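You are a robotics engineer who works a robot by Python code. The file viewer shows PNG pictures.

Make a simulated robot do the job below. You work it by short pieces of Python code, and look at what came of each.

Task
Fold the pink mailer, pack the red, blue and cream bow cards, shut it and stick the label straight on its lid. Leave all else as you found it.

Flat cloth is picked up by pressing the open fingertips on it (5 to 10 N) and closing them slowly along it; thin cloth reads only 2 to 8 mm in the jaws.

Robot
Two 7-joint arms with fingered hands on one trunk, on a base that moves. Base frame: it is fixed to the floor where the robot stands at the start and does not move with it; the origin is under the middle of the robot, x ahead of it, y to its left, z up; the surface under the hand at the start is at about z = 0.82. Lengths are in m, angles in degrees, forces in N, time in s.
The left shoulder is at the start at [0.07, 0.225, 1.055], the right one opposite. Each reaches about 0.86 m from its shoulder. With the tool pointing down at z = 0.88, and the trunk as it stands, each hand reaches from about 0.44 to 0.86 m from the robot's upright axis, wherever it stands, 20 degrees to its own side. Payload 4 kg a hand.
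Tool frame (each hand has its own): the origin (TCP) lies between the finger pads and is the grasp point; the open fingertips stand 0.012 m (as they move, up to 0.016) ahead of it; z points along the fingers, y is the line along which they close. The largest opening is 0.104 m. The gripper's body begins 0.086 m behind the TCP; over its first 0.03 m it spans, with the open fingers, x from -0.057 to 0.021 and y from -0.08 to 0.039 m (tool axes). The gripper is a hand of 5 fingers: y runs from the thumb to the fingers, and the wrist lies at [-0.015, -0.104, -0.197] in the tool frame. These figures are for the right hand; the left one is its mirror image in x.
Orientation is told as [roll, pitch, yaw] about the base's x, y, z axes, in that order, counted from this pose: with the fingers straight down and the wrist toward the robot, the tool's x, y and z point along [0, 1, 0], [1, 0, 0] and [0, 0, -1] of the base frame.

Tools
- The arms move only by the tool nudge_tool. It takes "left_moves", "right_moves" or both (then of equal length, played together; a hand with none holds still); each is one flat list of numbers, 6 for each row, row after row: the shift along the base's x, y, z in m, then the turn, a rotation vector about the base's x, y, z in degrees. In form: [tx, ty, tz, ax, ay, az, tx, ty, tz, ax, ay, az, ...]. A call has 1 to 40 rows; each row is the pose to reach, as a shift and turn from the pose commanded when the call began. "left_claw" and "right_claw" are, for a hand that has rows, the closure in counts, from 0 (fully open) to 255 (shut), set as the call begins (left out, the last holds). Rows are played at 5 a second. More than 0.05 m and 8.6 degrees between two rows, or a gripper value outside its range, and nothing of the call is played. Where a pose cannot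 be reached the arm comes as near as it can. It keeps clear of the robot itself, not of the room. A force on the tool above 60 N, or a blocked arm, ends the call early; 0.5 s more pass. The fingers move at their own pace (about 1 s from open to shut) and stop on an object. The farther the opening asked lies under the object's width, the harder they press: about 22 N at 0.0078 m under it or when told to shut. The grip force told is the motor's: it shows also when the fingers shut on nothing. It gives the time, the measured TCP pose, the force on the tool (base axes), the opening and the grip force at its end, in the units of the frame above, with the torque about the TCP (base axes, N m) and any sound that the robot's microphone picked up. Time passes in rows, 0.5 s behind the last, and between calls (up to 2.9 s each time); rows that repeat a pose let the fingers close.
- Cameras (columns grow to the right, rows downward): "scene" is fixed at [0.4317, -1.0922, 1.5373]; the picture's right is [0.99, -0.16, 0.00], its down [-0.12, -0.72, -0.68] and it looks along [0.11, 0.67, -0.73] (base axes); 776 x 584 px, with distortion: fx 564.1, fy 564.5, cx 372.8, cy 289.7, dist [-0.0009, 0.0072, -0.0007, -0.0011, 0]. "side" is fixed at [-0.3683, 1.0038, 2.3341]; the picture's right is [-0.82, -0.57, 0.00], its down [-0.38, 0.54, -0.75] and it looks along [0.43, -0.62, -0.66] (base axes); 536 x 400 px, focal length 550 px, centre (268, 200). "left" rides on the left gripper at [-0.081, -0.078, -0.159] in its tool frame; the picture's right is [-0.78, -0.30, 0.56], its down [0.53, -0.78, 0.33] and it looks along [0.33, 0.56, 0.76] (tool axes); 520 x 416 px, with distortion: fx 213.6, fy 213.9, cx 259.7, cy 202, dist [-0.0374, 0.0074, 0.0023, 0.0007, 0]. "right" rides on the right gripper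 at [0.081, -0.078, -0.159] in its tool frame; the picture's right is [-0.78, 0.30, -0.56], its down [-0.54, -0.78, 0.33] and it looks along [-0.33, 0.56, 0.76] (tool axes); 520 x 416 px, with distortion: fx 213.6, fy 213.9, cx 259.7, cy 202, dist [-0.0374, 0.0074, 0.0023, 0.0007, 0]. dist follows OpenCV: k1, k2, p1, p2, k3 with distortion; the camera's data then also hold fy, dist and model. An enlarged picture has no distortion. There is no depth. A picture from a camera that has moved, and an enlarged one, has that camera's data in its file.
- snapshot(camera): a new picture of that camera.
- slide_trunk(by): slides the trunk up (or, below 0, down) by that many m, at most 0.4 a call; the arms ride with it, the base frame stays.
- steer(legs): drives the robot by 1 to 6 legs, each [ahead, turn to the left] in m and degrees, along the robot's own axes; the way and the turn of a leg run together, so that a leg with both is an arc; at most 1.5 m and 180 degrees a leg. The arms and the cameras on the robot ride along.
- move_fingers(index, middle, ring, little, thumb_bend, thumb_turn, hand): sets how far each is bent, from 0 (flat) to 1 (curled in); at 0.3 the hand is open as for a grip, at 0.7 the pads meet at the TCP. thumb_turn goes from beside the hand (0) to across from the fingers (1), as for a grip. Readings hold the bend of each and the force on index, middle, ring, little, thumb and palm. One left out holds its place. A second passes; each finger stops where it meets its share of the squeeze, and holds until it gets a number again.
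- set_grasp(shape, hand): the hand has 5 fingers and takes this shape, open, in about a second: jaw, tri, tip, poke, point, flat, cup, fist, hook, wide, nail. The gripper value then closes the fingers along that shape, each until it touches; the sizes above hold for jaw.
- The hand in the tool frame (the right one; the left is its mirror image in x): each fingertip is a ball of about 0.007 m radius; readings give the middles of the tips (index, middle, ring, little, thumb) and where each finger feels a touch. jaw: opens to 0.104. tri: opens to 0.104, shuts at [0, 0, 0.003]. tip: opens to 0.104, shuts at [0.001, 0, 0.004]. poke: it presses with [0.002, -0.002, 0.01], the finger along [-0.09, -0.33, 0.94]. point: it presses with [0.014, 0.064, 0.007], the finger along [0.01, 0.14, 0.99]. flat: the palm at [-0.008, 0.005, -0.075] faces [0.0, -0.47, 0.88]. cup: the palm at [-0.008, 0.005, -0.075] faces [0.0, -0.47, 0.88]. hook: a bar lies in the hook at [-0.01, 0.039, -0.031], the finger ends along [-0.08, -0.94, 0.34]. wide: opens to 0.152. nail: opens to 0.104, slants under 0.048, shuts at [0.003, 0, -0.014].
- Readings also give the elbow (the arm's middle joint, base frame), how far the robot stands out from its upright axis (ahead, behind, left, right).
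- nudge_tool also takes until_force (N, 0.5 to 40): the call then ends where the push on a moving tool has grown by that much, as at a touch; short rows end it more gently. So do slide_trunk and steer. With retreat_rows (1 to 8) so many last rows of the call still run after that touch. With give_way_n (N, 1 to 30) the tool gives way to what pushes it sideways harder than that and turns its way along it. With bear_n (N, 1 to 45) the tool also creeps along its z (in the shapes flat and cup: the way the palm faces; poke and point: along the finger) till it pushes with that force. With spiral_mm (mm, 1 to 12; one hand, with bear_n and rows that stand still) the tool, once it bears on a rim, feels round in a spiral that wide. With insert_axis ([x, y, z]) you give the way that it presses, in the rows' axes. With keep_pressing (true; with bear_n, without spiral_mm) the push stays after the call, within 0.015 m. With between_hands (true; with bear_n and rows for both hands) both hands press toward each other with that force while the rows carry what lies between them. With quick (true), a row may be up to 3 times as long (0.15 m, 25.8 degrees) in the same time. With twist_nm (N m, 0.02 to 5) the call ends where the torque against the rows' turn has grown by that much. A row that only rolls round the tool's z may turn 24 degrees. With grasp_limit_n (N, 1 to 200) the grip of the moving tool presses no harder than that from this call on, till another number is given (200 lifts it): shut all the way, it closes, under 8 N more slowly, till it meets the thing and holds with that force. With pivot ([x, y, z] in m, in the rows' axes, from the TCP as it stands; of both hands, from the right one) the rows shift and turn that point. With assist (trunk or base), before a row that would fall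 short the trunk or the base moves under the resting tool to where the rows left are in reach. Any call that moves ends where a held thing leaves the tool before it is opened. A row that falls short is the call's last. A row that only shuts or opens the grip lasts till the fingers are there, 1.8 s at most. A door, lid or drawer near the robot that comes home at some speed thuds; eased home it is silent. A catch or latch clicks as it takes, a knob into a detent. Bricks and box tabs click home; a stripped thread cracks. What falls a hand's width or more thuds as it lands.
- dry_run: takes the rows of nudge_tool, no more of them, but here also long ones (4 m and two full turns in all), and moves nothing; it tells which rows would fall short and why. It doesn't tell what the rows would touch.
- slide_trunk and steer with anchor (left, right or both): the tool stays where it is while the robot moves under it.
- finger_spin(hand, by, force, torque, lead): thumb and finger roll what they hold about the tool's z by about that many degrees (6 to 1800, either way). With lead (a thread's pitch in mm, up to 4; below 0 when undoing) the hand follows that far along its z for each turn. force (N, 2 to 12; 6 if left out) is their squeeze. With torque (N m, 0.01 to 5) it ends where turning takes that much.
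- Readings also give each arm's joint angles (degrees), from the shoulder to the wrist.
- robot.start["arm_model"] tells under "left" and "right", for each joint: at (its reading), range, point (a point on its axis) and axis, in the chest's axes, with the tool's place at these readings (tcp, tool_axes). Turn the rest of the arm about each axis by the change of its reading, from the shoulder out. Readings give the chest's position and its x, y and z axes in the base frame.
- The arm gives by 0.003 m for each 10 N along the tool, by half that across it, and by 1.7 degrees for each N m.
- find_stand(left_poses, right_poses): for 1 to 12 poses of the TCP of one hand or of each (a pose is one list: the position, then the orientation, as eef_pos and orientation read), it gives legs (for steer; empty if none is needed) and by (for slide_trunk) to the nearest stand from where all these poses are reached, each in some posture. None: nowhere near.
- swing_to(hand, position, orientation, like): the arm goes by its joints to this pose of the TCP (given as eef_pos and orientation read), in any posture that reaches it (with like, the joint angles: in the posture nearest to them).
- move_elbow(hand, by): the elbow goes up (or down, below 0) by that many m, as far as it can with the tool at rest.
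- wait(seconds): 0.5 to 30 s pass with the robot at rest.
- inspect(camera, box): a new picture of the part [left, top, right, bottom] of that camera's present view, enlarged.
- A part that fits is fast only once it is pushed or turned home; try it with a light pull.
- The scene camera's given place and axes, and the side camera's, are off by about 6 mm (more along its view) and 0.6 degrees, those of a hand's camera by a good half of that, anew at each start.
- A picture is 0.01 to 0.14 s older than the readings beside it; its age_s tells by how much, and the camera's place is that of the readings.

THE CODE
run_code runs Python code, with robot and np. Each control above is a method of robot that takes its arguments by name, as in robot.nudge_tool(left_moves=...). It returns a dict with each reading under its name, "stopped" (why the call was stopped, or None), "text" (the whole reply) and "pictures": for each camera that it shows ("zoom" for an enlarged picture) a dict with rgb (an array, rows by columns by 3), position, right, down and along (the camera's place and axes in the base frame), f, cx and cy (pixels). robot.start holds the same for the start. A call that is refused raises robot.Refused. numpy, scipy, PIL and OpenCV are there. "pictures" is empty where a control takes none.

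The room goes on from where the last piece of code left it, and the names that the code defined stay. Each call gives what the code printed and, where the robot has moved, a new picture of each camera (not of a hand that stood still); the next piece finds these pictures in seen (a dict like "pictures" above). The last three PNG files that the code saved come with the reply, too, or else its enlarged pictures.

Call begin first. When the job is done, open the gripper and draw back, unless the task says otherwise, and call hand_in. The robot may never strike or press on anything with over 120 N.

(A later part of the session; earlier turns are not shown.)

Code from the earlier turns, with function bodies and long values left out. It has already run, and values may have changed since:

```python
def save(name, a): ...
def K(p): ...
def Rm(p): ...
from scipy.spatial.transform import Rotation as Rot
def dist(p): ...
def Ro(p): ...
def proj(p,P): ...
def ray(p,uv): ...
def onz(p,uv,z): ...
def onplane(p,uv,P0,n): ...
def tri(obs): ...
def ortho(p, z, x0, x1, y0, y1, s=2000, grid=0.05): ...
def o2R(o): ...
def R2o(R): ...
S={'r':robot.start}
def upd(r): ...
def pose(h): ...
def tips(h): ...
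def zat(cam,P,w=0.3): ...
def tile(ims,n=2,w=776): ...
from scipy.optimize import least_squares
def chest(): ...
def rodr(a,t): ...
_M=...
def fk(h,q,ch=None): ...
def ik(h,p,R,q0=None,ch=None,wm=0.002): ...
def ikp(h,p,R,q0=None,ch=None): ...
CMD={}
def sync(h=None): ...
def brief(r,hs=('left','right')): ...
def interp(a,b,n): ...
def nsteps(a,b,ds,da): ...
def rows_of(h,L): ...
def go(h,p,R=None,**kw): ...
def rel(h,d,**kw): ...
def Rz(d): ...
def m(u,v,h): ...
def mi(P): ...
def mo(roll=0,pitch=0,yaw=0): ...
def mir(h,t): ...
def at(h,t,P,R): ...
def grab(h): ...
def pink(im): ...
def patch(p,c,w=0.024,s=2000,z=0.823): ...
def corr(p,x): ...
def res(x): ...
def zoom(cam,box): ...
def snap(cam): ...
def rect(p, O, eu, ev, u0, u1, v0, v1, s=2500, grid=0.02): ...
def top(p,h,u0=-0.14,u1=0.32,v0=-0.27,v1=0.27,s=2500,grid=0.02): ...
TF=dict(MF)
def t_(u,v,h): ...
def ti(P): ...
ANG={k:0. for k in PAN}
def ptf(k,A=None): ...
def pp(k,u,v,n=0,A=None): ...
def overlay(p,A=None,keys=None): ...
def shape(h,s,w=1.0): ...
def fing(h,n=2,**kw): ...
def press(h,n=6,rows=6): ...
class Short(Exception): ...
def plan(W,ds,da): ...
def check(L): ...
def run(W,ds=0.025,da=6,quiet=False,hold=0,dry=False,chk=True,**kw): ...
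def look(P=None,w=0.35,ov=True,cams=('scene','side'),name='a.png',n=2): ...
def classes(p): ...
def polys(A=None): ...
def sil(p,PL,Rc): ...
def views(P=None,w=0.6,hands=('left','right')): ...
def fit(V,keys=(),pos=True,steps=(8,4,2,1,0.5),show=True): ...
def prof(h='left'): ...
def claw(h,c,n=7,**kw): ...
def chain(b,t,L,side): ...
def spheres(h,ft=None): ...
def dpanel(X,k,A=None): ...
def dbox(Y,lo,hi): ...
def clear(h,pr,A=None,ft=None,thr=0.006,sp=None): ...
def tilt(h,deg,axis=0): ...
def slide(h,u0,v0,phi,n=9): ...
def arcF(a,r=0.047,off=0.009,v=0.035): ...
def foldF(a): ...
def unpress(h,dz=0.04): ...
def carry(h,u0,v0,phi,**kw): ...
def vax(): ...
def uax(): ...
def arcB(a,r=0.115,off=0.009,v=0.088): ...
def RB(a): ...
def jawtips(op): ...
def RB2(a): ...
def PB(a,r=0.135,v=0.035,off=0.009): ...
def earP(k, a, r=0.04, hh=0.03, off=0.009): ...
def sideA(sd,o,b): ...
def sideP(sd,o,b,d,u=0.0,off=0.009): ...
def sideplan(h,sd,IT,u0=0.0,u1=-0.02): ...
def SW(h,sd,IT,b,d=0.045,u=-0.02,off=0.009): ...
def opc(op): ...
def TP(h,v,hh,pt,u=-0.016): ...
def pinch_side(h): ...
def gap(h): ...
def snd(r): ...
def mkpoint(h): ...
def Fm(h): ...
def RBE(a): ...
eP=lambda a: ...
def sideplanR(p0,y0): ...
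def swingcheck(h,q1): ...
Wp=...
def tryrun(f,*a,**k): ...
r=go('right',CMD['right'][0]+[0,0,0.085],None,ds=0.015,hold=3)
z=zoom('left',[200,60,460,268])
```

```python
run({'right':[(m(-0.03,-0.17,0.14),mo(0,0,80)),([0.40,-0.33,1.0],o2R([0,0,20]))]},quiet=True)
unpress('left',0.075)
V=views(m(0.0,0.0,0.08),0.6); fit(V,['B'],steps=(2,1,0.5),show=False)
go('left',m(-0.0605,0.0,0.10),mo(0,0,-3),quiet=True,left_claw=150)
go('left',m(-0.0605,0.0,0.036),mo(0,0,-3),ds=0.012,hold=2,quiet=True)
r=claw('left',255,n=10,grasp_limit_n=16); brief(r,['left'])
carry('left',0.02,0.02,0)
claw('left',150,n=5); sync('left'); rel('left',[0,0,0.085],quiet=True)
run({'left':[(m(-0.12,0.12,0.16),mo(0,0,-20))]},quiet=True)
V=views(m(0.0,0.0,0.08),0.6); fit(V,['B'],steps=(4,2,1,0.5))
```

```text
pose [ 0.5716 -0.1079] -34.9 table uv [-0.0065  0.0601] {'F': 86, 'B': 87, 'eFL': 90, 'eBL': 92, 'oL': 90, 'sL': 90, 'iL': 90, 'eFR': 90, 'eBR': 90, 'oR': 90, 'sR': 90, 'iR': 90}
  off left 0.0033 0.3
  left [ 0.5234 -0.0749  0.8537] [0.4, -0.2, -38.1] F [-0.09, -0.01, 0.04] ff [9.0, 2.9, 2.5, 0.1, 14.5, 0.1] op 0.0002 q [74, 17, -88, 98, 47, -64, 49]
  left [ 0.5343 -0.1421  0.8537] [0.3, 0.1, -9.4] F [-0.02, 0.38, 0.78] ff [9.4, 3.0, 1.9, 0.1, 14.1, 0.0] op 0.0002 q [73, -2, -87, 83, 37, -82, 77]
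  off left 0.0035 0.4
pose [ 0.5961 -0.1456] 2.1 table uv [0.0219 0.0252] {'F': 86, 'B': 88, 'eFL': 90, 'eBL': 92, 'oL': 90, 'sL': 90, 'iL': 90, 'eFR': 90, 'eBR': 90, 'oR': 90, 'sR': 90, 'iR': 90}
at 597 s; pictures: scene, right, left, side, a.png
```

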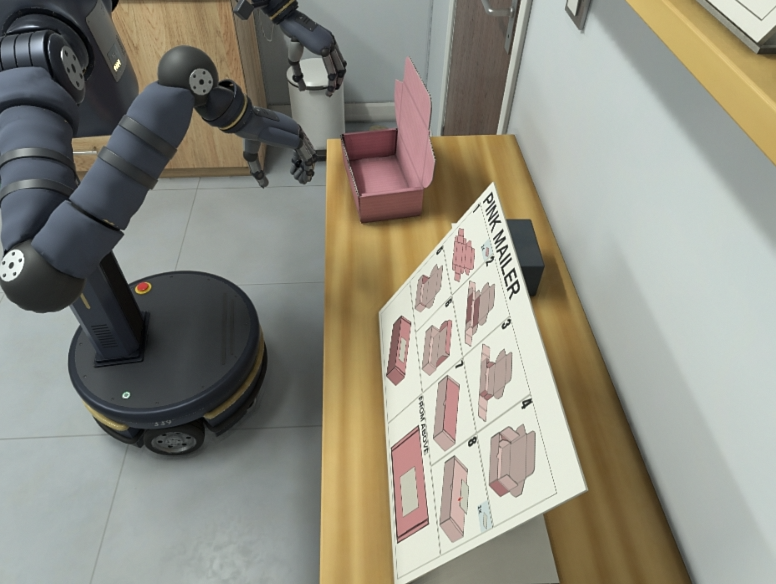

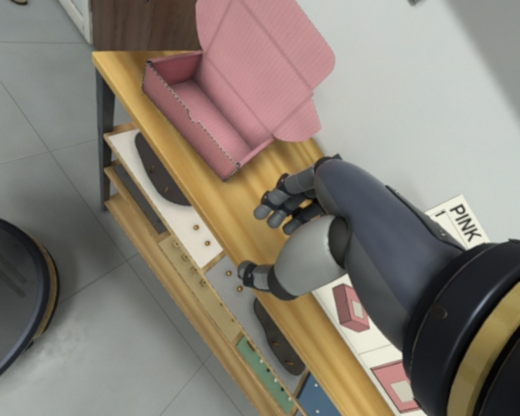

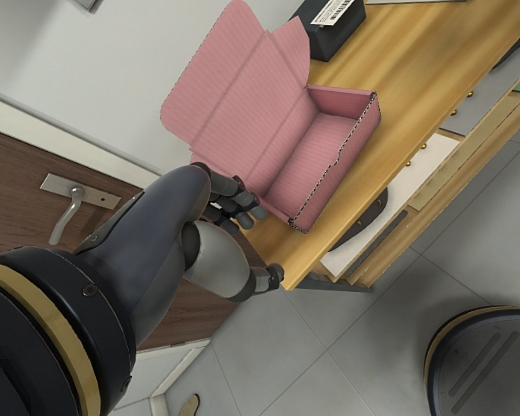

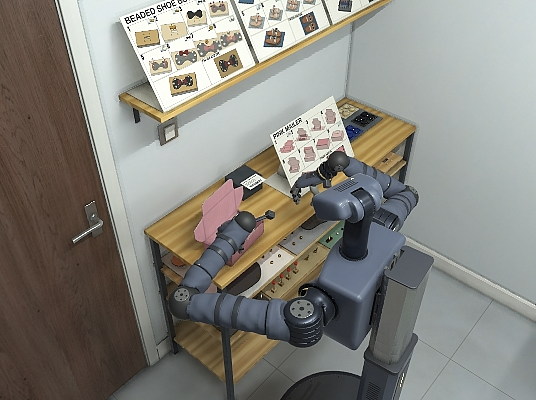

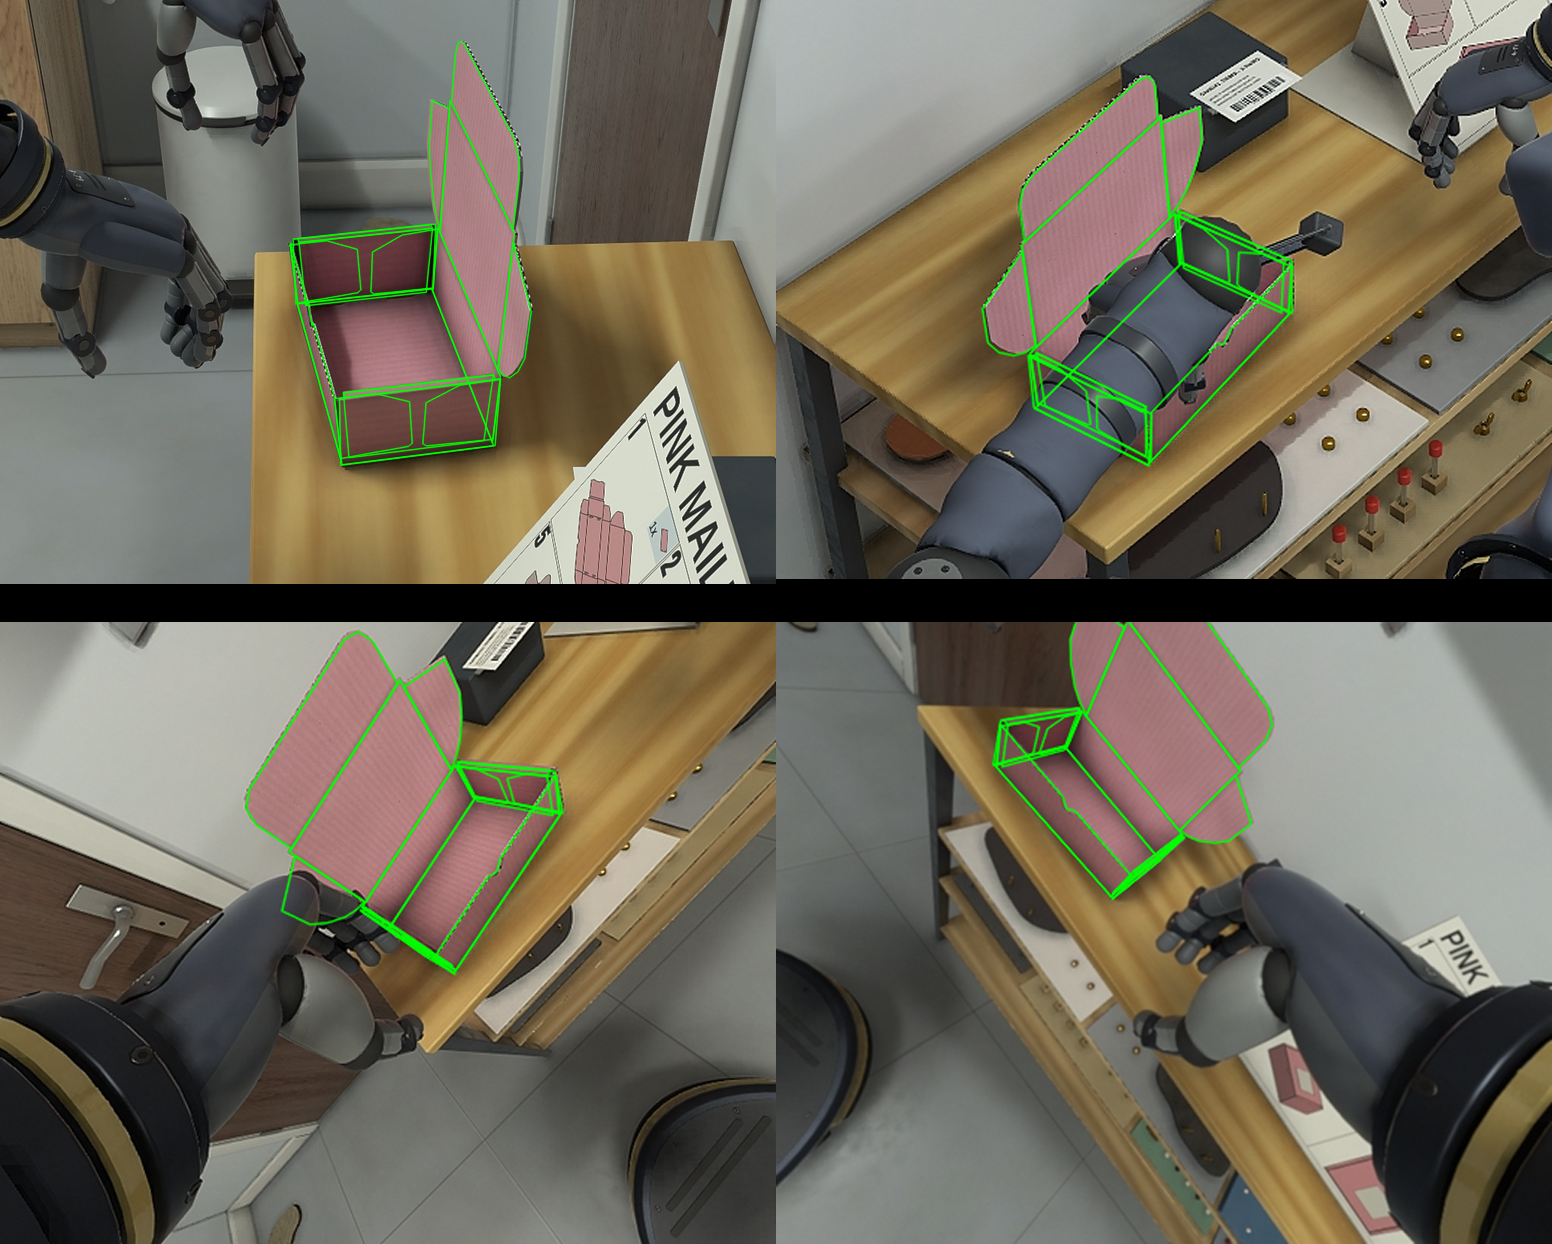

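```python
import inspect as _ins, time
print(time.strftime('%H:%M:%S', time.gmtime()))
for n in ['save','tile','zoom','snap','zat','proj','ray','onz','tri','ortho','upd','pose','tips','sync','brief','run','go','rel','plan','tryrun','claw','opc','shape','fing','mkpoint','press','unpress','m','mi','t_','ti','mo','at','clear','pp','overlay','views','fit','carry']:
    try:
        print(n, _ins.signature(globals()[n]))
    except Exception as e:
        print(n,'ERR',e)
p1=snap('scene'); p2=snap('side')
save(p1['rgb'],'a.png'); save(p2['rgb'],'b.png')
print(S['r']['text'])
```

```text
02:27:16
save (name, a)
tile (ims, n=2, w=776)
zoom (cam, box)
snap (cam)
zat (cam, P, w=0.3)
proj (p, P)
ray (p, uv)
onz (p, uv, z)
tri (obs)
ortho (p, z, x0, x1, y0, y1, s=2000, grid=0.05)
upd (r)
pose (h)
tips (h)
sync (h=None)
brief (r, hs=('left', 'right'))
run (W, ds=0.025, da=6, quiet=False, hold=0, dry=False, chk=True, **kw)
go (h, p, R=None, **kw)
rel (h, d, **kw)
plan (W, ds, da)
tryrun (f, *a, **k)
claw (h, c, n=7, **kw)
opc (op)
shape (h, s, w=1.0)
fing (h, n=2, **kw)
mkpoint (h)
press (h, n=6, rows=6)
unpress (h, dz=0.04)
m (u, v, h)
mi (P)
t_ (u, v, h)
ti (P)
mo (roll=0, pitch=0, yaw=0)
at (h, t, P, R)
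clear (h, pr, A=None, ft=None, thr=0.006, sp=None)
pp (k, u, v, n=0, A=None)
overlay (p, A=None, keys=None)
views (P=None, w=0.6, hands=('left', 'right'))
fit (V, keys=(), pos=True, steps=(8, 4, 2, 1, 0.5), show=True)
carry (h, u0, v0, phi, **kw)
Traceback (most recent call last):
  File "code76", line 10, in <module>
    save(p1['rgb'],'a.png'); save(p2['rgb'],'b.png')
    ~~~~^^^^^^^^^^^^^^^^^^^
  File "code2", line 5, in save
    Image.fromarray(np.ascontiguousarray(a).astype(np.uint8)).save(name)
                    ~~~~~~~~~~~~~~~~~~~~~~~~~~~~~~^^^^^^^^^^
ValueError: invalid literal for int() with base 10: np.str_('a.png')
at 597 s; pictures: none, as the robot has not moved
```

```python
p1=snap('scene'); p2=snap('side')
save('a.png',p1['rgb']); save('b.png',p2['rgb'])
print(S['r']['text'])
print(S['r'].keys())
```

```text
t: 597.4
left_eef_pos: [0.4865, -0.0206, 0.9824]
left_orientation: [0.0, -0.3, -26.1]
left_wrist_force: [0.5, 0.8, 0.2]
left_torque: [0.0, -0.01, 0.0]
left_opening: 0.041
left_grasp_force: 0.1
left_shape: jaw
left_bend: [0.53, 0.54, 0.53, 0.53, 0.55, 1.0]
left_finger forces: [0.0, 0.1, 0.0, 0.1, 0.1, 0.0]
left_fingertips: [[-0.0066, 0.0293, 0.0041], [0.0112, 0.0279, 0.004], [0.0273, 0.0288, 0.0003], [0.0418, 0.0312, -0.0121], [0.0, -0.0289, 0.003]]
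left_joint angles: [85.4, 24.4, -78.2, 114.7, 57.1, -83.5, 62.6]
left_elbow: [0.3731, 0.3431, 1.1211]
right_eef_pos: [0.4016, -0.3282, 0.9981]
right_orientation: [0.3, -0.2, 19.9]
right_wrist_force: [-0.3, -0.5, -0.1]
right_torque: [0.0, 0.01, -0.01]
right_opening: 0.0382
right_grasp_force: 0.2
right_shape: jaw
right_bend: [0.55, 0.55, 0.55, 0.55, 0.55, 1.0]
right_finger forces: [0.1, 0.0, 0.0, 0.0, 0.0, 0.0]
right_fingertips: [[0.0054, 0.0264, 0.0043], [-0.0112, 0.0273, 0.0024], [-0.0283, 0.0276, 0.0005], [-0.0419, 0.0291, -0.0121], [0.0002, -0.0284, 0.003]]
right_joint angles: [5.1, 67.5, 20.2, 133.6, 77.8, -88.1, 17.2]
right_elbow: [0.0993, -0.5332, 1.0241]
left joints allow a turn about the tool's z of: [210.0, -140.0]
trunk travel left (down, up): [-0.64, 0.3]
robot x, y, heading: [-0.0017, 0.0013, 0.2]
stands out: [0.556, 0.27, 0.408, 0.611]
chest position: [-0.0002, 0.0003, 1.1409]
chest axes: [[1.0, 0.0, -0.0001], [0.0, 1.0, -0.0001], [0.0001, 0.0001, 1.0]]
dict_keys(['stopped', 'text', 't', 'left_eef_pos', 'left_orientation', 'left_wrist_force', 'left_torque', 'left_opening', 'left_grasp_force', 'left_shape', 'left_bend', 'left_finger forces', 'left_fingertips', 'left_joint angles', 'left_elbow', 'right_eef_pos', 'right_orientation', 'right_wrist_force', 'right_torque', 'right_opening', 'right_grasp_force', 'right_shape', 'right_bend', 'right_finger forces', 'right_fingertips', 'right_joint angles', 'right_elbow', "left joints allow a turn about the tool's z of", 'trunk travel left (down, up)', 'robot x, y, heading', 'stands out', 'chest position', 'chest axes', 'pictures'])
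at 597 s; pictures: a.png, b.png
```

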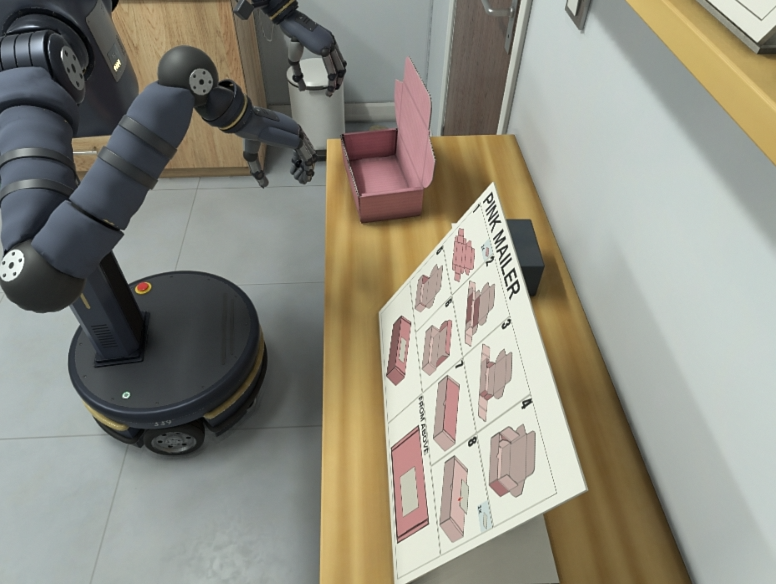

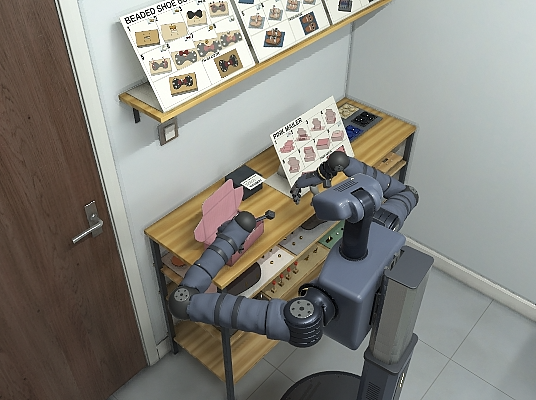

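```python
z1=zoom('side',[315,85,405,152]); save('a.png',z1['rgb'])
z2=zoom('scene',[370,180,600,420]); save('b.png',z2['rgb'])
z3=zoom('scene',[370,380,600,584]); save('c.png',z3['rgb'])
print(z1['rgb'].shape,z1['f'])
```

```text
(400, 536, 3) 3272.6
at 597 s; pictures: a.png, b.png, c.png
```

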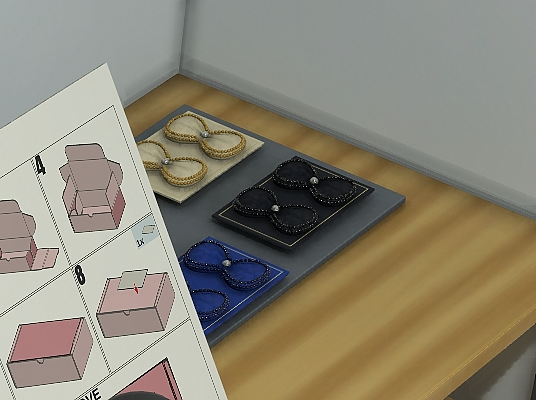

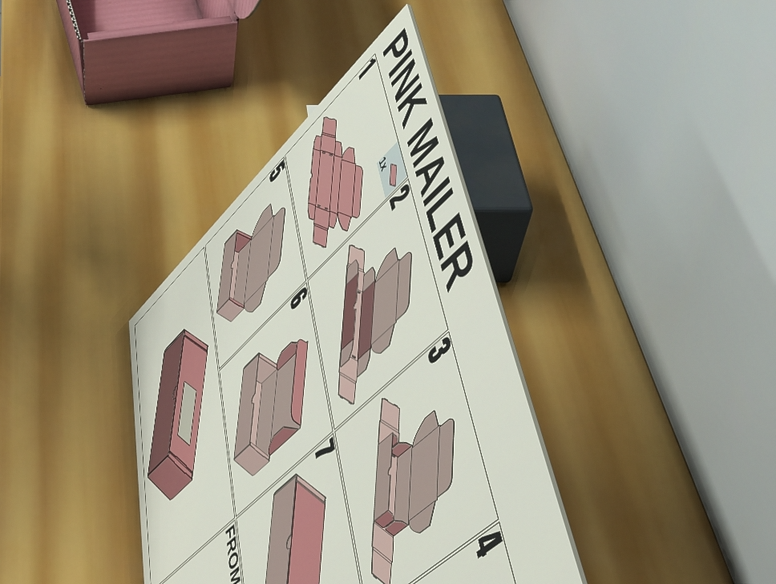

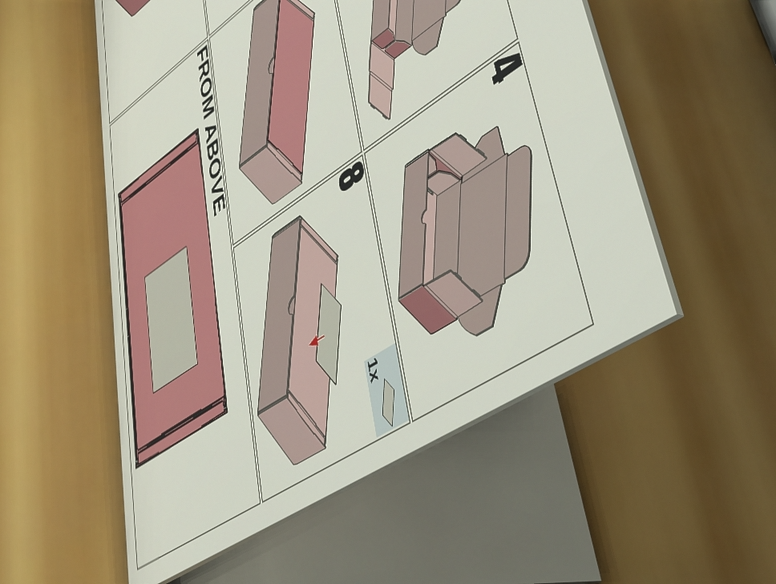

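```python
o=ortho(z1,0.826,0.35,0.85,-1.4,-0.85,s=1600,grid=0.05)
save('a.png',o)
for n,uv in dict(matFR=(405,198),matBR=(187,105),blkFR=(373,187),blkBR=(297,155),blkFL=(287,248),blkBL=(213,215),crFR=(264,143),crBR=(192,110),crFL=(180,202),bluFR=(289,272),bluBR=(209,237)).items():
    P=onz(z1,uv,0.826); print(n,P.round(3),ti(P).round(3))
```

```text
matFR [[ 0.522 -1.275  0.826]] [[ 0.072 -1.106  0.006]]
matBR [[ 0.748 -1.303  0.826]] [[ 0.299 -1.108  0.006]]
blkFR [[ 0.552 -1.275  0.826]] [[ 0.102 -1.102  0.006]]
blkBR [[ 0.629 -1.284  0.826]] [[ 0.18  -1.103  0.006]]
blkFL [[ 0.568 -1.149  0.826]] [[ 0.104 -0.975  0.006]]
blkBL [[ 0.643 -1.158  0.826]] [[ 0.18  -0.976  0.006]]
crFR [[ 0.662 -1.285  0.826]] [[ 0.212 -1.1    0.006]]
crBR [[ 0.74  -1.298  0.826]] [[ 0.291 -1.104  0.006]]
crFL [[ 0.675 -1.16   0.826]] [[ 0.212 -0.974  0.006]]
bluFR [[ 0.55  -1.118  0.826]] [[ 0.083 -0.946  0.006]]
bluBR [[ 0.629 -1.127  0.826]] [[ 0.163 -0.946  0.006]]
at 597 s; pictures: a.png
```

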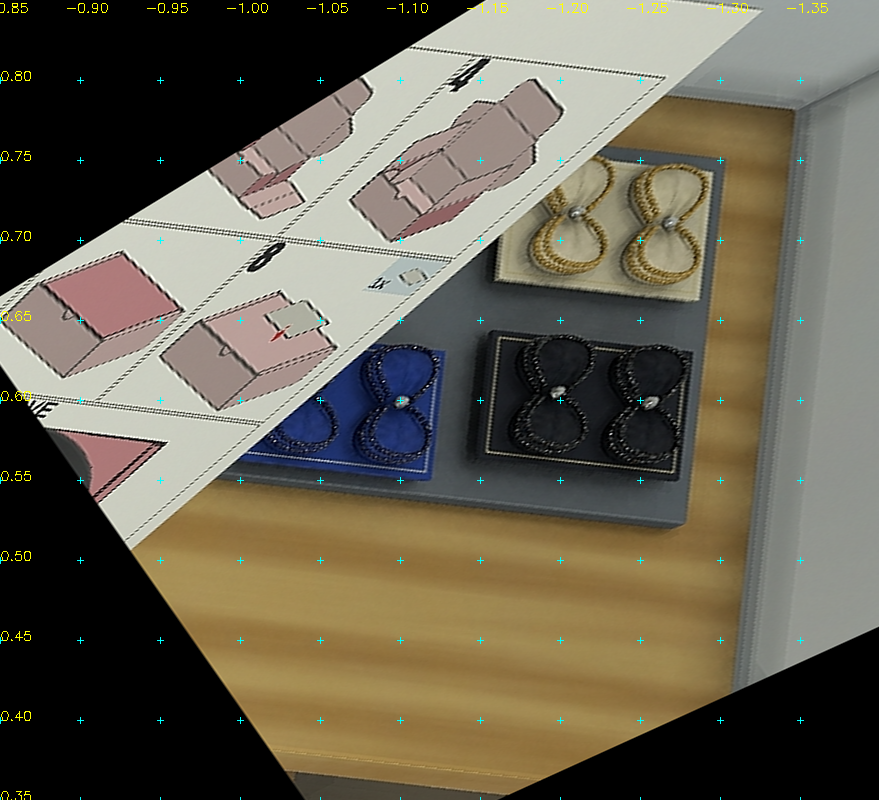

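```python
o1=ortho(p2,0.0,-1.0,0.9,-1.6,1.0,s=300,grid=0.2); o2=ortho(p1,0.0,-1.0,0.9,-1.6,1.0,s=300,grid=0.2)
save('a.png',np.vstack([o1,o2]))
print(robot.start['arm_model']['right'])
```

```text
{'at': [65.66, 69.23, -29.71, 128.71, 76.02, -101.69, 47.55], 'range': [[-66.0, 170.0], [-23.0, 147.0], [-147.0, 147.0], [2.0, 144.0], [-164.0, 164.0], [-115.0, 115.0], [-172.0, 172.0]], 'point': [[0.0698, -0.1548, 0.0001], [0.0698, -0.2248, 0.0001], [0.1018, -0.3174, -0.0143], [0.192, -0.5299, -0.036], [0.2472, -0.4706, 0.0247], [0.3329, -0.3185, 0.1427], [0.366, -0.3185, 0.0988]], 'axis': [[0.0, -1.0, 0.0002], [-0.4121, -0.0001, -0.9112], [0.3231, -0.935, -0.146], [-0.5357, -0.3079, 0.7863], [0.4068, 0.7219, 0.5598], [0.5887, -0.6757, 0.4437], [0.6016, -0.0003, -0.7988]], 'slides': [False, False, False, False, False, False, False], 'tcp': [0.4373, -0.3035, -0.0546], 'tool_axes': [[0.001, 1.0, 0.0003], [1.0, -0.001, -0.0003], [-0.0003, 0.0003, -1.0]]}
at 597 s; pictures: a.png
```

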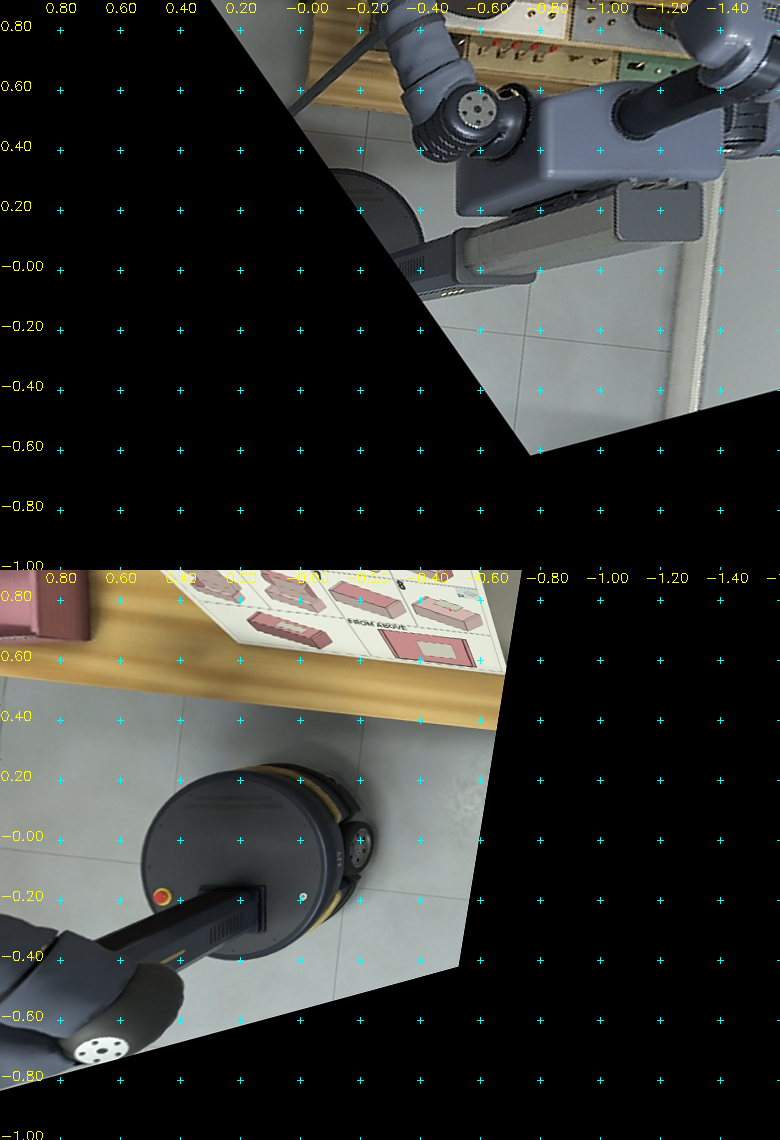

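```python
print(TF)
def room(X,r):
    Y=ti(X); D={}
    D['TABLE']=dbox(Y,[-0.09,-1.15,-0.82],[0.36,0.207,0.0])-r
    D['BACK']=0.345-Y[:,0]-r
    D['SIDE']=Y[:,1]+1.145-r
    D['SHELF']=dbox(Y,[0.13,-1.2,0.50],[0.36,0.2,0.95])-r
    D['DISP']=dbox(Y,[0.135,-0.30,0],[0.30,-0.176,0.085])-r
    a=np.arctan2(0.26,0.165); e1=np.array([np.cos(a),0,np.sin(a)]); e3=np.array([-np.sin(a),0,np.cos(a)])
    Z=Y-np.array([-0.015,0,0]); Q=np.stack([Z@e1,Z[:,1],Z@e3],1)
    D['BOARD']=np.minimum(dbox(Q,[0,-0.75,-0.02],[0.315,-0.315,0.005]),dbox(Y,[0,-0.75,0],[0.2,-0.315,0.02]))-r
    return D
def armsph(h,q,ch=None,hand=True,ft=None):
    p,R,J=fk(h,q,ch); X=[];r=[];N=[]
    for a,b,r0,r1,nm in ((J[1],J[3],0.065,0.065,'upper'),(J[3],J[5],0.062,0.05,'fore')):
        for k in np.linspace(0,1,12): X.append(a*(1-k)+b*k); r.append(r0*(1-k)+r1*k); N.append(nm)
    X=np.array(X); r=np.array(r)
    if hand:
        C,rr,NN=spheres(h,ft); X=np.vstack([X,p+C@R.T]); r=np.r_[r,rr]; N+=NN
    return X,r,N
def armclear(h,q,ch=None,thr=0.05,hand=True,skip=()):
    X,r,N=armsph(h,q,ch,hand); out={}
    for k,d in room(X,r).items():
        if k in skip: continue
        i=d.argmin()
        if d[i]<thr: out[k]=(N[i],int(round(d[i]*1000)))
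    return out
def chs(u,v,hd,z):
    P=t_(u,v,0); return (np.array([P[0],P[1],z]),Rot.from_euler('z',hd,degrees=True).as_matrix())
def Rt(yaw=0,pitch=0,roll=0): return Rot.from_euler('z',-6.3+yaw,degrees=True).as_matrix()@o2R([roll,pitch,0])
cards=dict(blue=(0.123,-0.883),red=(0.24,-0.883),cream=(0.251,-1.037))
q0=S['r']['right_joint angles']
for st in [(-0.45,-0.60,-6.3,1.14),(-0.42,-0.70,-6.3,1.14),(-0.45,-0.70,-6.3,1.2),(-0.45,-0.70,-20,1.2)]:
    ch=chs(*st); print(st)
    for yaw in (0,90):
        for n,(u,v) in cards.items():
            q,e,a,J=ik('right',t_(u,v,0.02),Rt(yaw),q0,ch)
            print('  ',yaw,n,q.round(0),round(e,4),round(a,1),ti(J[3]).round(2),armclear('right',q,ch,skip=('TABLE',)))
```

```text
{'o': array([ 0.5715, -0.1683]), 'th': -6.3, 'z': 0.82}
(-0.45, -0.6, -6.3, 1.14)
   0 blue [ 32.  45. -30. 106.  36. -78.  33.] 0.0 0.0 [-0.24 -1.05  0.13] {'SIDE': ('upper', 29), 'BOARD': ('cam', 49)}
   0 red [ 49.  32. -35.  75.  35. -71.  21.] 0.0 0.0 [-0.15 -0.99  0.15] {'BACK': ('mid0', 45), 'BOARD': ('cam', 34)}
   0 cream [ 53.  39. -29.  56.  48. -63.  -2.] 0.0 0.0 [-0.16 -1.03  0.18] {'BACK': ('mid0', 34), 'SIDE': ('fore', 43)}
   90 blue [ 60.  46. -56.  68. 103. -83. -76.] 0.0 0.0 [-0.17 -1.05  0.21] {'SIDE': ('upper', 28)}
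   90 red [  79.   17.  -61.    7.   99.  -88. -104.] 0.01 3.2 [-0.06 -0.91  0.27] {}
   90 cream [  78.   28.  -41.    7.   79.  -87. -114.] 0.0382 12.2 [-0.09 -0.97  0.27] {'SIDE': ('fore', -10)}
(-0.42, -0.7, -6.3, 1.14)
   0 blue [ 50.  46. -60. 114.  34. -80.  59.] 0.0 0.0 [-0.16 -1.15  0.17] {'SIDE': ('upper', -70), 'BOARD': ('cam', 49)}
   0 red [ 49.  27. -42.  86.  28. -78.  35.] 0.0 0.0 [-0.11 -1.06  0.13] {'BACK': ('mid0', 45), 'SIDE': ('upper', 19), 'BOARD': ('cam', 34)}
   0 cream [ 47.  40. -34.  78.  42. -69.  18.] 0.0 0.0 [-0.15 -1.13  0.15] {'BACK': ('mid0', 34), 'SIDE': ('upper', -47)}
   90 blue [ 58.  44. -59.  84.  98. -75. -60.] 0.0 0.0 [-0.13 -1.14  0.2 ] {'SIDE': ('upper', -60)}
   90 red [ 71.  22. -60.  39.  98. -83. -81.] 0.0 0.0 [-0.05 -1.03  0.23] {'BACK': ('fore', 40), 'SIDE': ('upper', 46)}
   90 cream [  78.   21.  -41.    7.   79.  -92. -108.] 0.0089 2.8 [-0.04 -1.03  0.27] {'BACK': ('palm', 46), 'SIDE': ('fore', -40)}
(-0.45, -0.7, -6.3, 1.2)
   0 blue [ 36.  36. -46. 103.  24. -76.  46.] 0.0 0.0 [-0.21 -1.11  0.17] {'SIDE': ('upper', -26), 'BOARD': ('cam', 49)}
   0 red [ 45.  19. -35.  72.  21. -69.  27.] 0.0 0.0 [-0.15 -1.02  0.17] {'BACK': ('mid0', 45), 'BOARD': ('cam', 34)}
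   0 cream [ 45.  29. -26.  63.  34. -62.   8.] 0.0 0.0 [-0.16 -1.08  0.19] {'BACK': ('mid0', 34), 'SIDE': ('upper', 2)}
   90 blue [ 53.  35. -54.  70.  92. -76. -69.] 0.0 0.0 [-0.15 -1.1   0.22] {'SIDE': ('upper', -23)}
   90 red [  73.    8.  -52.    7.   90.  -79. -100.] 0.0078 2.5 [-0.06 -0.96  0.3 ] {}
   90 cream [  73.   21.  -51.    7.   91.  -81. -110.] 0.0266 8.4 [-0.08 -1.03  0.3 ] {'SIDE': ('fore', -27)}
(-0.45, -0.7, -20, 1.2)
   0 blue [ 45.  18. -54.  89.  23. -74.  39.] 0.0 0.0 [-0.23 -1.07  0.16] {'SIDE': ('upper', 5), 'BOARD': ('cam', 49)}
   0 red [ 62.   5. -63.  51.  36. -56.  31.] 0.0 0.0 [-0.15 -1.02  0.23] {'BACK': ('mid0', 45), 'BOARD': ('cam', 34)}
   0 cream [ 60.  10. -40.  40.  37. -54.   2.] 0.0 0.0 [-0.16 -1.05  0.23] {'BACK': ('mid0', 34), 'SIDE': ('upper', 31)}
   90 blue [ 64.  14. -66.  49.  96. -77. -78.] 0.0 0.0 [-0.16 -1.06  0.25] {'SIDE': ('upper', 16)}
   90 red [  75.   -6.  -79.    7.  114.  -70. -100.] 0.0322 9.9 [-0.12 -0.96  0.3 ] {}
   90 cream [  75.    5.  -48.    7.   84.  -74. -110.] 0.0493 15.2 [-0.13 -1.02  0.3 ] {'SIDE': ('fore', -13)}
at 597 s; pictures: none, as the robot has not moved
```

```python
q0=S['r']['left_joint angles']
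for st in [(-0.45,-0.72,-36.3,1.14),(-0.45,-0.70,-51.3,1.14),(-0.45,-0.70,-51.3,1.22),(-0.45,-0.72,-66.3,1.2),(-0.45,-0.70,-96.3,1.2)]:
    ch=chs(*st); print(st)
    for yaw in (0,-90):
        for n,(u,v) in cards.items():
            q,e,a,J=ik('left',t_(u,v,0.02),Rt(yaw),q0,ch)
            print('  ',yaw,n,q.round(0),round(e,4),round(a,1),ti(J[3]).round(2),armclear('left',q,ch,skip=('TABLE',),thr=0.08))
```

```text
(-0.45, -0.72, -36.3, 1.14)
   0 blue [  85.   32. -102.  101.   46.  -86.  106.] 0.0 0.0 [ 0.05 -0.57  0.29] {'BOARD': ('upper', 29)}
   0 red [ 78.  31. -89.  77.  44. -77.  84.] 0.0 0.0 [ 0.05 -0.57  0.26] {'BACK': ('mid0', 46), 'BOARD': ('fore', -32)}
   0 cream [ 79.  -6. -84.  23.  45. -66.  69.] 0.0 0.0 [-0.03 -0.77  0.26] {'BACK': ('mid0', 35), 'SIDE': ('cam', 3), 'BOARD': ('fore', 71)}
   -90 blue [ 62.  43. -67.  90.  83. -58. -21.] 0.0 0.0 [ 0.03 -0.49  0.21] {'BOARD': ('fore', -52)}
   -90 red [ 66.  31. -59.  56.  89. -66. -47.] 0.0 0.0 [ 0.04 -0.56  0.21] {'BACK': ('fore', 40), 'BOARD': ('fore', -58)}
   -90 cream [ 79.  -2. -57.   7.  88. -59. -63.] 0.0123 3.6 [-0.01 -0.75  0.27] {'BACK': ('palm', 48), 'SIDE': ('mid0', 57), 'BOARD': ('fore', 17)}
(-0.45, -0.7, -51.3, 1.14)
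   0 blue [  85.   51. -102.  111.   46.  -89.  112.] 0.0 0.0 [ 0.09 -0.58  0.29] {'BOARD': ('upper', 1)}
   0 red [ 77.  52. -89.  90.  44. -79.  91.] 0.0 0.0 [ 0.08 -0.57  0.27] {'BACK': ('mid0', 46), 'BOARD': ('fore', -41)}
   0 cream [ 78.  23. -86.  53.  45. -76.  83.] 0.0 0.0 [ 0.05 -0.73  0.26] {'BACK': ('mid0', 35), 'SIDE': ('cam', 3), 'BOARD': ('fore', 7)}
   -90 blue [ 58.  65. -67. 102.  85. -50. -14.] 0.0 0.0 [ 0.06 -0.48  0.24] {'BOARD': ('fore', -52)}
   -90 red [ 59.  56. -59.  72.  95. -59. -39.] 0.0 0.0 [ 0.07 -0.53  0.23] {'BACK': ('fore', 40), 'BOARD': ('fore', -58)}
   -90 cream [ 70.  25. -54.  36.  84. -63. -46.] 0.0 0.0 [ 0.05 -0.71  0.23] {'BACK': ('fore', 29), 'SIDE': ('mid0', 49), 'BOARD': ('fore', -39)}
(-0.45, -0.7, -51.3, 1.22)
   0 blue [ 68.  48. -94. 105.  34. -86. 111.] 0.0 0.0 [ 0.08 -0.58  0.31] {'BOARD': ('upper', 19)}
   0 red [ 63.  48. -82.  84.  35. -74.  92.] 0.0 0.0 [ 0.07 -0.57  0.3 ] {'BACK': ('mid0', 46), 'BOARD': ('fore', -32)}
   0 cream [ 69.  18. -80.  44.  36. -69.  82.] 0.0 0.0 [ 0.03 -0.74  0.29] {'BACK': ('mid0', 35), 'SIDE': ('cam', 3), 'BOARD': ('fore', 38)}
   -90 blue [ 51.  62. -70.  95.  82. -41. -18.] 0.0 0.0 [ 0.06 -0.49  0.3 ] {'BOARD': ('fore', -50)}
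   -90 red [ 53.  52. -61.  65.  97. -52. -47.] 0.0 0.0 [ 0.06 -0.54  0.28] {'BACK': ('fore', 40), 'BOARD': ('fore', -57)}
   -90 cream [ 67.  17. -47.  17.  83. -57. -62.] 0.0 0.0 [ 0.03 -0.75  0.29] {'BACK': ('fore', 29), 'SIDE': ('mid0', 49), 'BOARD': ('fore', 9)}
(-0.45, -0.72, -66.3, 1.2)
   0 blue [ 57.  75. -86. 121.  33. -86. 116.] 0.0 0.0 [ 0.1  -0.59  0.33] {'BOARD': ('upper', 13)}
   0 red [ 55.  76. -78. 101.  38. -72.  99.] 0.0 0.0 [ 0.09 -0.58  0.33] {'BACK': ('mid0', 46), 'BOARD': ('fore', -32)}
   0 cream [ 68.  51. -83.  74.  41. -75.  94.] 0.0 0.0 [ 0.09 -0.73  0.3 ] {'BACK': ('mid0', 35), 'SIDE': ('cam', 3), 'BOARD': ('fore', -7)}
   -90 blue [ 49.  90. -80. 108.  94. -25. -20.] 0.0 0.0 [ 0.07 -0.52  0.37] {'SHELF': ('upper', 76), 'BOARD': ('fore', -46)}
   -90 red [ 29.  81. -49.  81. 114. -41. -50.] 0.0 0.0 [ 0.08 -0.54  0.33] {'BACK': ('fore', 40), 'BOARD': ('fore', -43)}
   -90 cream [ 55.  56. -59.  59.  97. -50. -41.] 0.0 0.0 [ 0.09 -0.68  0.27] {'BACK': ('fore', 29), 'SIDE': ('mid0', 49), 'BOARD': ('fore', -56)}
(-0.45, -0.7, -96.3, 1.2)
   0 blue [  57.  115. -108.  130.   29.  -66.  134.] 0.0 0.0 [ 0.08 -0.66  0.44] {'SHELF': ('upper', 10), 'BOARD': ('fore', 61)}
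   0 red [  51.  115. -102.  108.   39.  -48.  120.] 0.0 0.0 [ 0.08 -0.67  0.45] {'BACK': ('mid0', 46), 'SHELF': ('upper', 1), 'BOARD': ('fore', 13)}
   0 cream [ 49.  95. -83.  91.  50. -61. 108.] 0.0 0.0 [ 0.11 -0.77  0.39] {'BACK': ('mid0', 35), 'SIDE': ('cam', 3), 'SHELF': ('upper', 50), 'BOARD': ('fore', 54)}
   -90 blue [  32.  121. -104.  111.   57.   21.   27.] 0.0 0.0 [ 0.07 -0.69  0.51] {'SHELF': ('upper', -4), 'BOARD': ('fore', -31)}
   -90 red [ 15. 111. -96.  83.  47.  40.  48.] 0.0 0.0 [ 0.09 -0.74  0.48] {'BACK': ('fore', 40), 'SHELF': ('upper', -19), 'BOARD': ('fore', 1)}
   -90 cream [  92.  102. -123.   72.  137.  -34.  -59.] 0.0 0.0 [ 0.1  -0.72  0.37] {'BACK': ('fore', 29), 'SIDE': ('mid0', 49), 'SHELF': ('upper', 71), 'BOARD': ('fore', 5)}
at 597 s; pictures: none, as the robot has not moved
```

```python
q0=S['r']['right_joint angles']
res=[]
for u in (-0.45,-0.50):
  for v in (-0.50,-0.55,-0.60):
    for hd in (-6.3,-21.3,-36.3):
      for z in (1.14,1.2):
        ch=chs(u,v,hd,z); sc_=[];E=[]
        for n,(cu,cv) in cards.items():
            q,e,a,J=ik('right',t_(cu,cv,0.02),Rt(0),q0,ch)
            c=armclear('right',q,ch,thr=1,hand=False)
            sc_.append((c['SIDE'][1],c['BOARD'][1],int(q[3]))); E.append(e)
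        if max(E)<0.001: res.append(((u,v,hd,z),sc_))
for r_ in res: print(r_)
```

```text
((-0.45, -0.5, -6.3, 1.14), [(88, 120, 98), (160, 98, 67), (43, 197, 29)])
((-0.45, -0.5, -6.3, 1.2), [(120, 120, 94), (175, 98, 62), (43, 188, 10)])
((-0.45, -0.55, -6.3, 1.14), [(50, 120, 103), (121, 98, 72), (43, 226, 46)])
((-0.45, -0.55, -6.3, 1.2), [(87, 120, 98), (146, 98, 67), (43, 222, 38)])
((-0.45, -0.6, -6.3, 1.14), [(29, 120, 105), (90, 98, 75), (43, 244, 56)])
((-0.45, -0.6, -6.3, 1.2), [(60, 120, 101), (120, 98, 70), (43, 236, 50)])
((-0.45, -0.6, -21.3, 1.14), [(43, 120, 91), (114, 98, 53), (43, 230, 23)])
((-0.5, -0.6, -6.3, 1.14), [(48, 120, 93), (130, 98, 57), (43, 225, 30)])
((-0.5, -0.6, -6.3, 1.2), [(83, 120, 89), (150, 98, 51), (43, 218, 11)])
at 597 s; pictures: none, as the robot has not moved
```

```python
def extent(h,q,ch):
    X,r,N=armsph(h,q,ch); d=np.linalg.norm(X[:,:2]-ch[0][:2],axis=1)+r; i=d.argmax()
    return round(d[i],3),N[i],round((X[:,2]-r).min(),3)
ch=(np.array([0,0,1.25]),np.eye(3))
for h,sg in (('right',-1),('left',1)):
    for P,yaw in (((0.33,0.2,0.98),0),((0.33,0.2,0.98),20),((0.30,0.2,0.95),20),((0.33,0.12,0.98),35),((0.36,0.2,0.98),10)):
        for q0 in (S['r'][h+'_joint angles'],):
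            q,e,a,J=ik(h,np.array([P[0],sg*P[1],P[2]]),o2R([0,0,-sg*yaw]),q0,ch)
            print(h,P,yaw,q.round(0),round(e,4),J[3].round(2),extent(h,q,ch))
print(_M['left'][5])
```

```text
right (0.33, 0.2, 0.98) 0 [ 111.   57. -131.  144.   47.  -68.   96.] 0.037 [ 0.25 -0.49  1.31] (np.float64(0.62), 'upper', np.float64(0.953))
right (0.33, 0.2, 0.98) 20 [ 105.   75. -126.  144.   49.  -52.   61.] 0.0283 [ 0.17 -0.54  1.27] (np.float64(0.631), 'upper', np.float64(0.957))
right (0.3, 0.2, 0.95) 20 [ 52.  81. -82. 144.  42. -52.  53.] 0.0375 [ 0.13 -0.55  1.21] (np.float64(0.627), 'upper', np.float64(0.918))
right (0.33, 0.12, 0.98) 35 [  98.   56. -118.  144.   45.  -55.   67.] 0.0203 [ 0.27 -0.49  1.27] (np.float64(0.622), 'upper', np.float64(0.96))
right (0.36, 0.2, 0.98) 10 [ 76.  71. -94. 144.  43. -70.  71.] 0.0191 [ 0.19 -0.53  1.22] (np.float64(0.629), 'upper', np.float64(0.961))
left (0.33, 0.2, 0.98) 0 [  18.   43.  -28.  144.   33. -109.   52.] 0.037 [0.16 0.44 1.02] (np.float64(0.536), 'upper', np.float64(0.953))
left (0.33, 0.2, 0.98) 20 [  6.  53. -14. 144.  50. -86.  30.] 0.0284 [0.11 0.49 1.05] (np.float64(0.563), 'upper', np.float64(0.956))
left (0.3, 0.2, 0.95) 20 [-10.  52.  -8. 144.  46. -77.  25.] 0.0375 [0.05 0.48 1.05] (np.float64(0.552), 'upper', np.float64(0.916))
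left (0.33, 0.12, 0.98) 35 [ 22.  41. -35. 144.  43. -93.  29.] 0.0203 [0.18 0.43 1.02] (np.float64(0.536), 'upper', np.float64(0.955))
left (0.36, 0.2, 0.98) 10 [ 17.  53. -27. 144.  39. -92.  46.] 0.0191 [0.15 0.48 1.06] (np.float64(0.569), 'upper', np.float64(0.96))
[[ -66.  170.]
 [ -23.  147.]
 [-147.  147.]
 [   2.  144.]
 [-164.  164.]
 [-115.  115.]
 [-172.  172.]]
at 597 s; pictures: none, as the robot has not moved
```

```python
def ik2(h,p,R,ch,q0,w=0.02):
    rg=_M[h][5]
    def f(q):
        pp_,RR,J=fk(h,q,ch)
        return np.r_[(pp_-p)*10,Rot.from_matrix(RR@R.T).as_rotvec()*2,w*np.linalg.norm(J[3][:2]-ch[0][:2])]
    s=least_squares(f,np.clip(q0,rg[:,0]+9,rg[:,1]-9),bounds=(rg[:,0]+8,rg[:,1]-8),x_scale=50,max_nfev=200)
    pp_,RR,J=fk(h,s.x,ch); return s.x,np.linalg.norm(pp_-p),J
for h,sg in (('right',-1),('left',1)):
    for P,yaw in (((0.43,0.2,0.98),0),((0.43,0.17,0.95),15),((0.42,0.15,0.92),20),((0.45,0.2,0.95),0)):
        q,e,J=ik2(h,np.array([P[0],sg*P[1],P[2]]),o2R([0,0,-sg*yaw]),ch,np.array([10,20,-10,120,30,-90,20.]),w=0.3)
        print(h,P,yaw,q.round(0),round(e,4),J[3].round(2),extent(h,q,ch))
```

```text
right (0.43, 0.2, 0.98) 0 [  14.   23.  -14.  136.   16. -107.   28.] 0.008 [ 0.16 -0.35  0.96] (np.float64(0.543), 'ring0', np.float64(0.894))
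right (0.43, 0.17, 0.95) 15 [   5.  -15.    4.  135.   -2. -104.  -24.] 0.0001 [ 0.12 -0.14  0.93] (np.float64(0.524), 'ring0', np.float64(0.869))
right (0.42, 0.15, 0.92) 20 [ -1. -15.   2. 133.   1. -98. -27.] 0.0001 [ 0.09 -0.14  0.93] (np.float64(0.507), 'ring0', np.float64(0.866))
right (0.45, 0.2, 0.95) 0 [   7.  -15.    6.  133.  -10. -101.  -14.] 0.0001 [ 0.13 -0.14  0.94] (np.float64(0.553), 'ring0', np.float64(0.871))
left (0.43, 0.2, 0.98) 0 [  14.   24.  -14.  136.   17. -107.   28.] 0.0079 [0.16 0.35 0.96] (np.float64(0.543), 'ring0', np.float64(0.894))
left (0.43, 0.17, 0.95) 15 [   5.  -15.    4.  135.   -2. -104.  -24.] 0.0001 [0.12 0.14 0.93] (np.float64(0.524), 'ring0', np.float64(0.869))
left (0.42, 0.15, 0.92) 20 [ -1. -15.   2. 133.   1. -98. -26.] 0.0001 [0.09 0.14 0.93] (np.float64(0.508), 'ring0', np.float64(0.866))
left (0.45, 0.2, 0.95) 0 [   7.  -15.    6.  133.  -10. -101.  -14.] 0.0001 [0.13 0.14 0.94] (np.float64(0.554), 'ring0', np.float64(0.871))
at 597 s; pictures: none, as the robot has not moved
```

```python
r=upd(robot.slide_trunk(by=0.10)); sync(); brief(r)
run({'left':[((0.45,0.20,0.99),o2R([0,0,-10]))],'right':[((0.45,-0.24,0.99),o2R([0,0,5]))]})
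for h in ('left','right'):
    r=upd(robot.move_elbow(hand=h,by=-0.3)); brief(r,[h]); print(r[h+'_elbow'])
sync(); print(r['stands out'],r['chest position'])
```

```text
left [ 0.4874 -0.0214  1.0817] [0.0, -0.2, -26.1] F [0.6, 0.1, -0.1] ff [0.0, 0.0, 0.0, 0.0, 0.0, 0.0] op 0.041 q [85, 24, -78, 115, 56, -84, 62]
  right [ 0.4033 -0.3299  1.0972] [0.3, -0.2, 19.9] F [-0.4, 1.1, -0.2] ff [0.0, 0.1, 0.0, 0.0, 0.0, 0.1] op 0.0382 q [4, 67, 20, 134, 77, -88, 17]
  off right 0.0045 0.5
  left [0.4482 0.1986 0.9913] [0.0, 0.1, -10.1] F [-0.2, -0.7, 0.3] ff [0.1, 0.1, 0.1, 0.0, 0.1, 0.0] op 0.041 q [69, 65, -80, 135, 45, -72, 64]
  right [ 0.4467 -0.2396  0.993 ] [-0.4, 0.3, 5.1] F [0.8, 0.1, 0.4] ff [0.0, 0.1, 0.1, 0.1, 0.0, 0.1] op 0.0382 q [22, 52, -22, 135, 39, -91, 42]
  left [0.4484 0.199  0.9908] [-0.1, 0.1, -10.1] F [0.6, -0.3, -0.4] ff [0.1, 0.0, 0.1, 0.0, 0.1, 0.1] op 0.041 q [15, 3, 0, 135, 10, -113, -4]
[0.1713, 0.2408, 0.9361]
  right [ 0.4473 -0.2407  0.994 ] [-0.1, -0.2, 5.0] F [0.2, 0.3, 0.3] ff [0.0, 0.0, 0.0, 0.1, 0.1, 0.1] op 0.0382 q [15, 2, 8, 135, 8, -113, -8]
[0.1744, -0.239, 0.9301]
[0.514, 0.27, 0.308, 0.308] [-0.0001, -0.0001, 1.2456]
at 607 s; pictures: scene, right, left, side
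```

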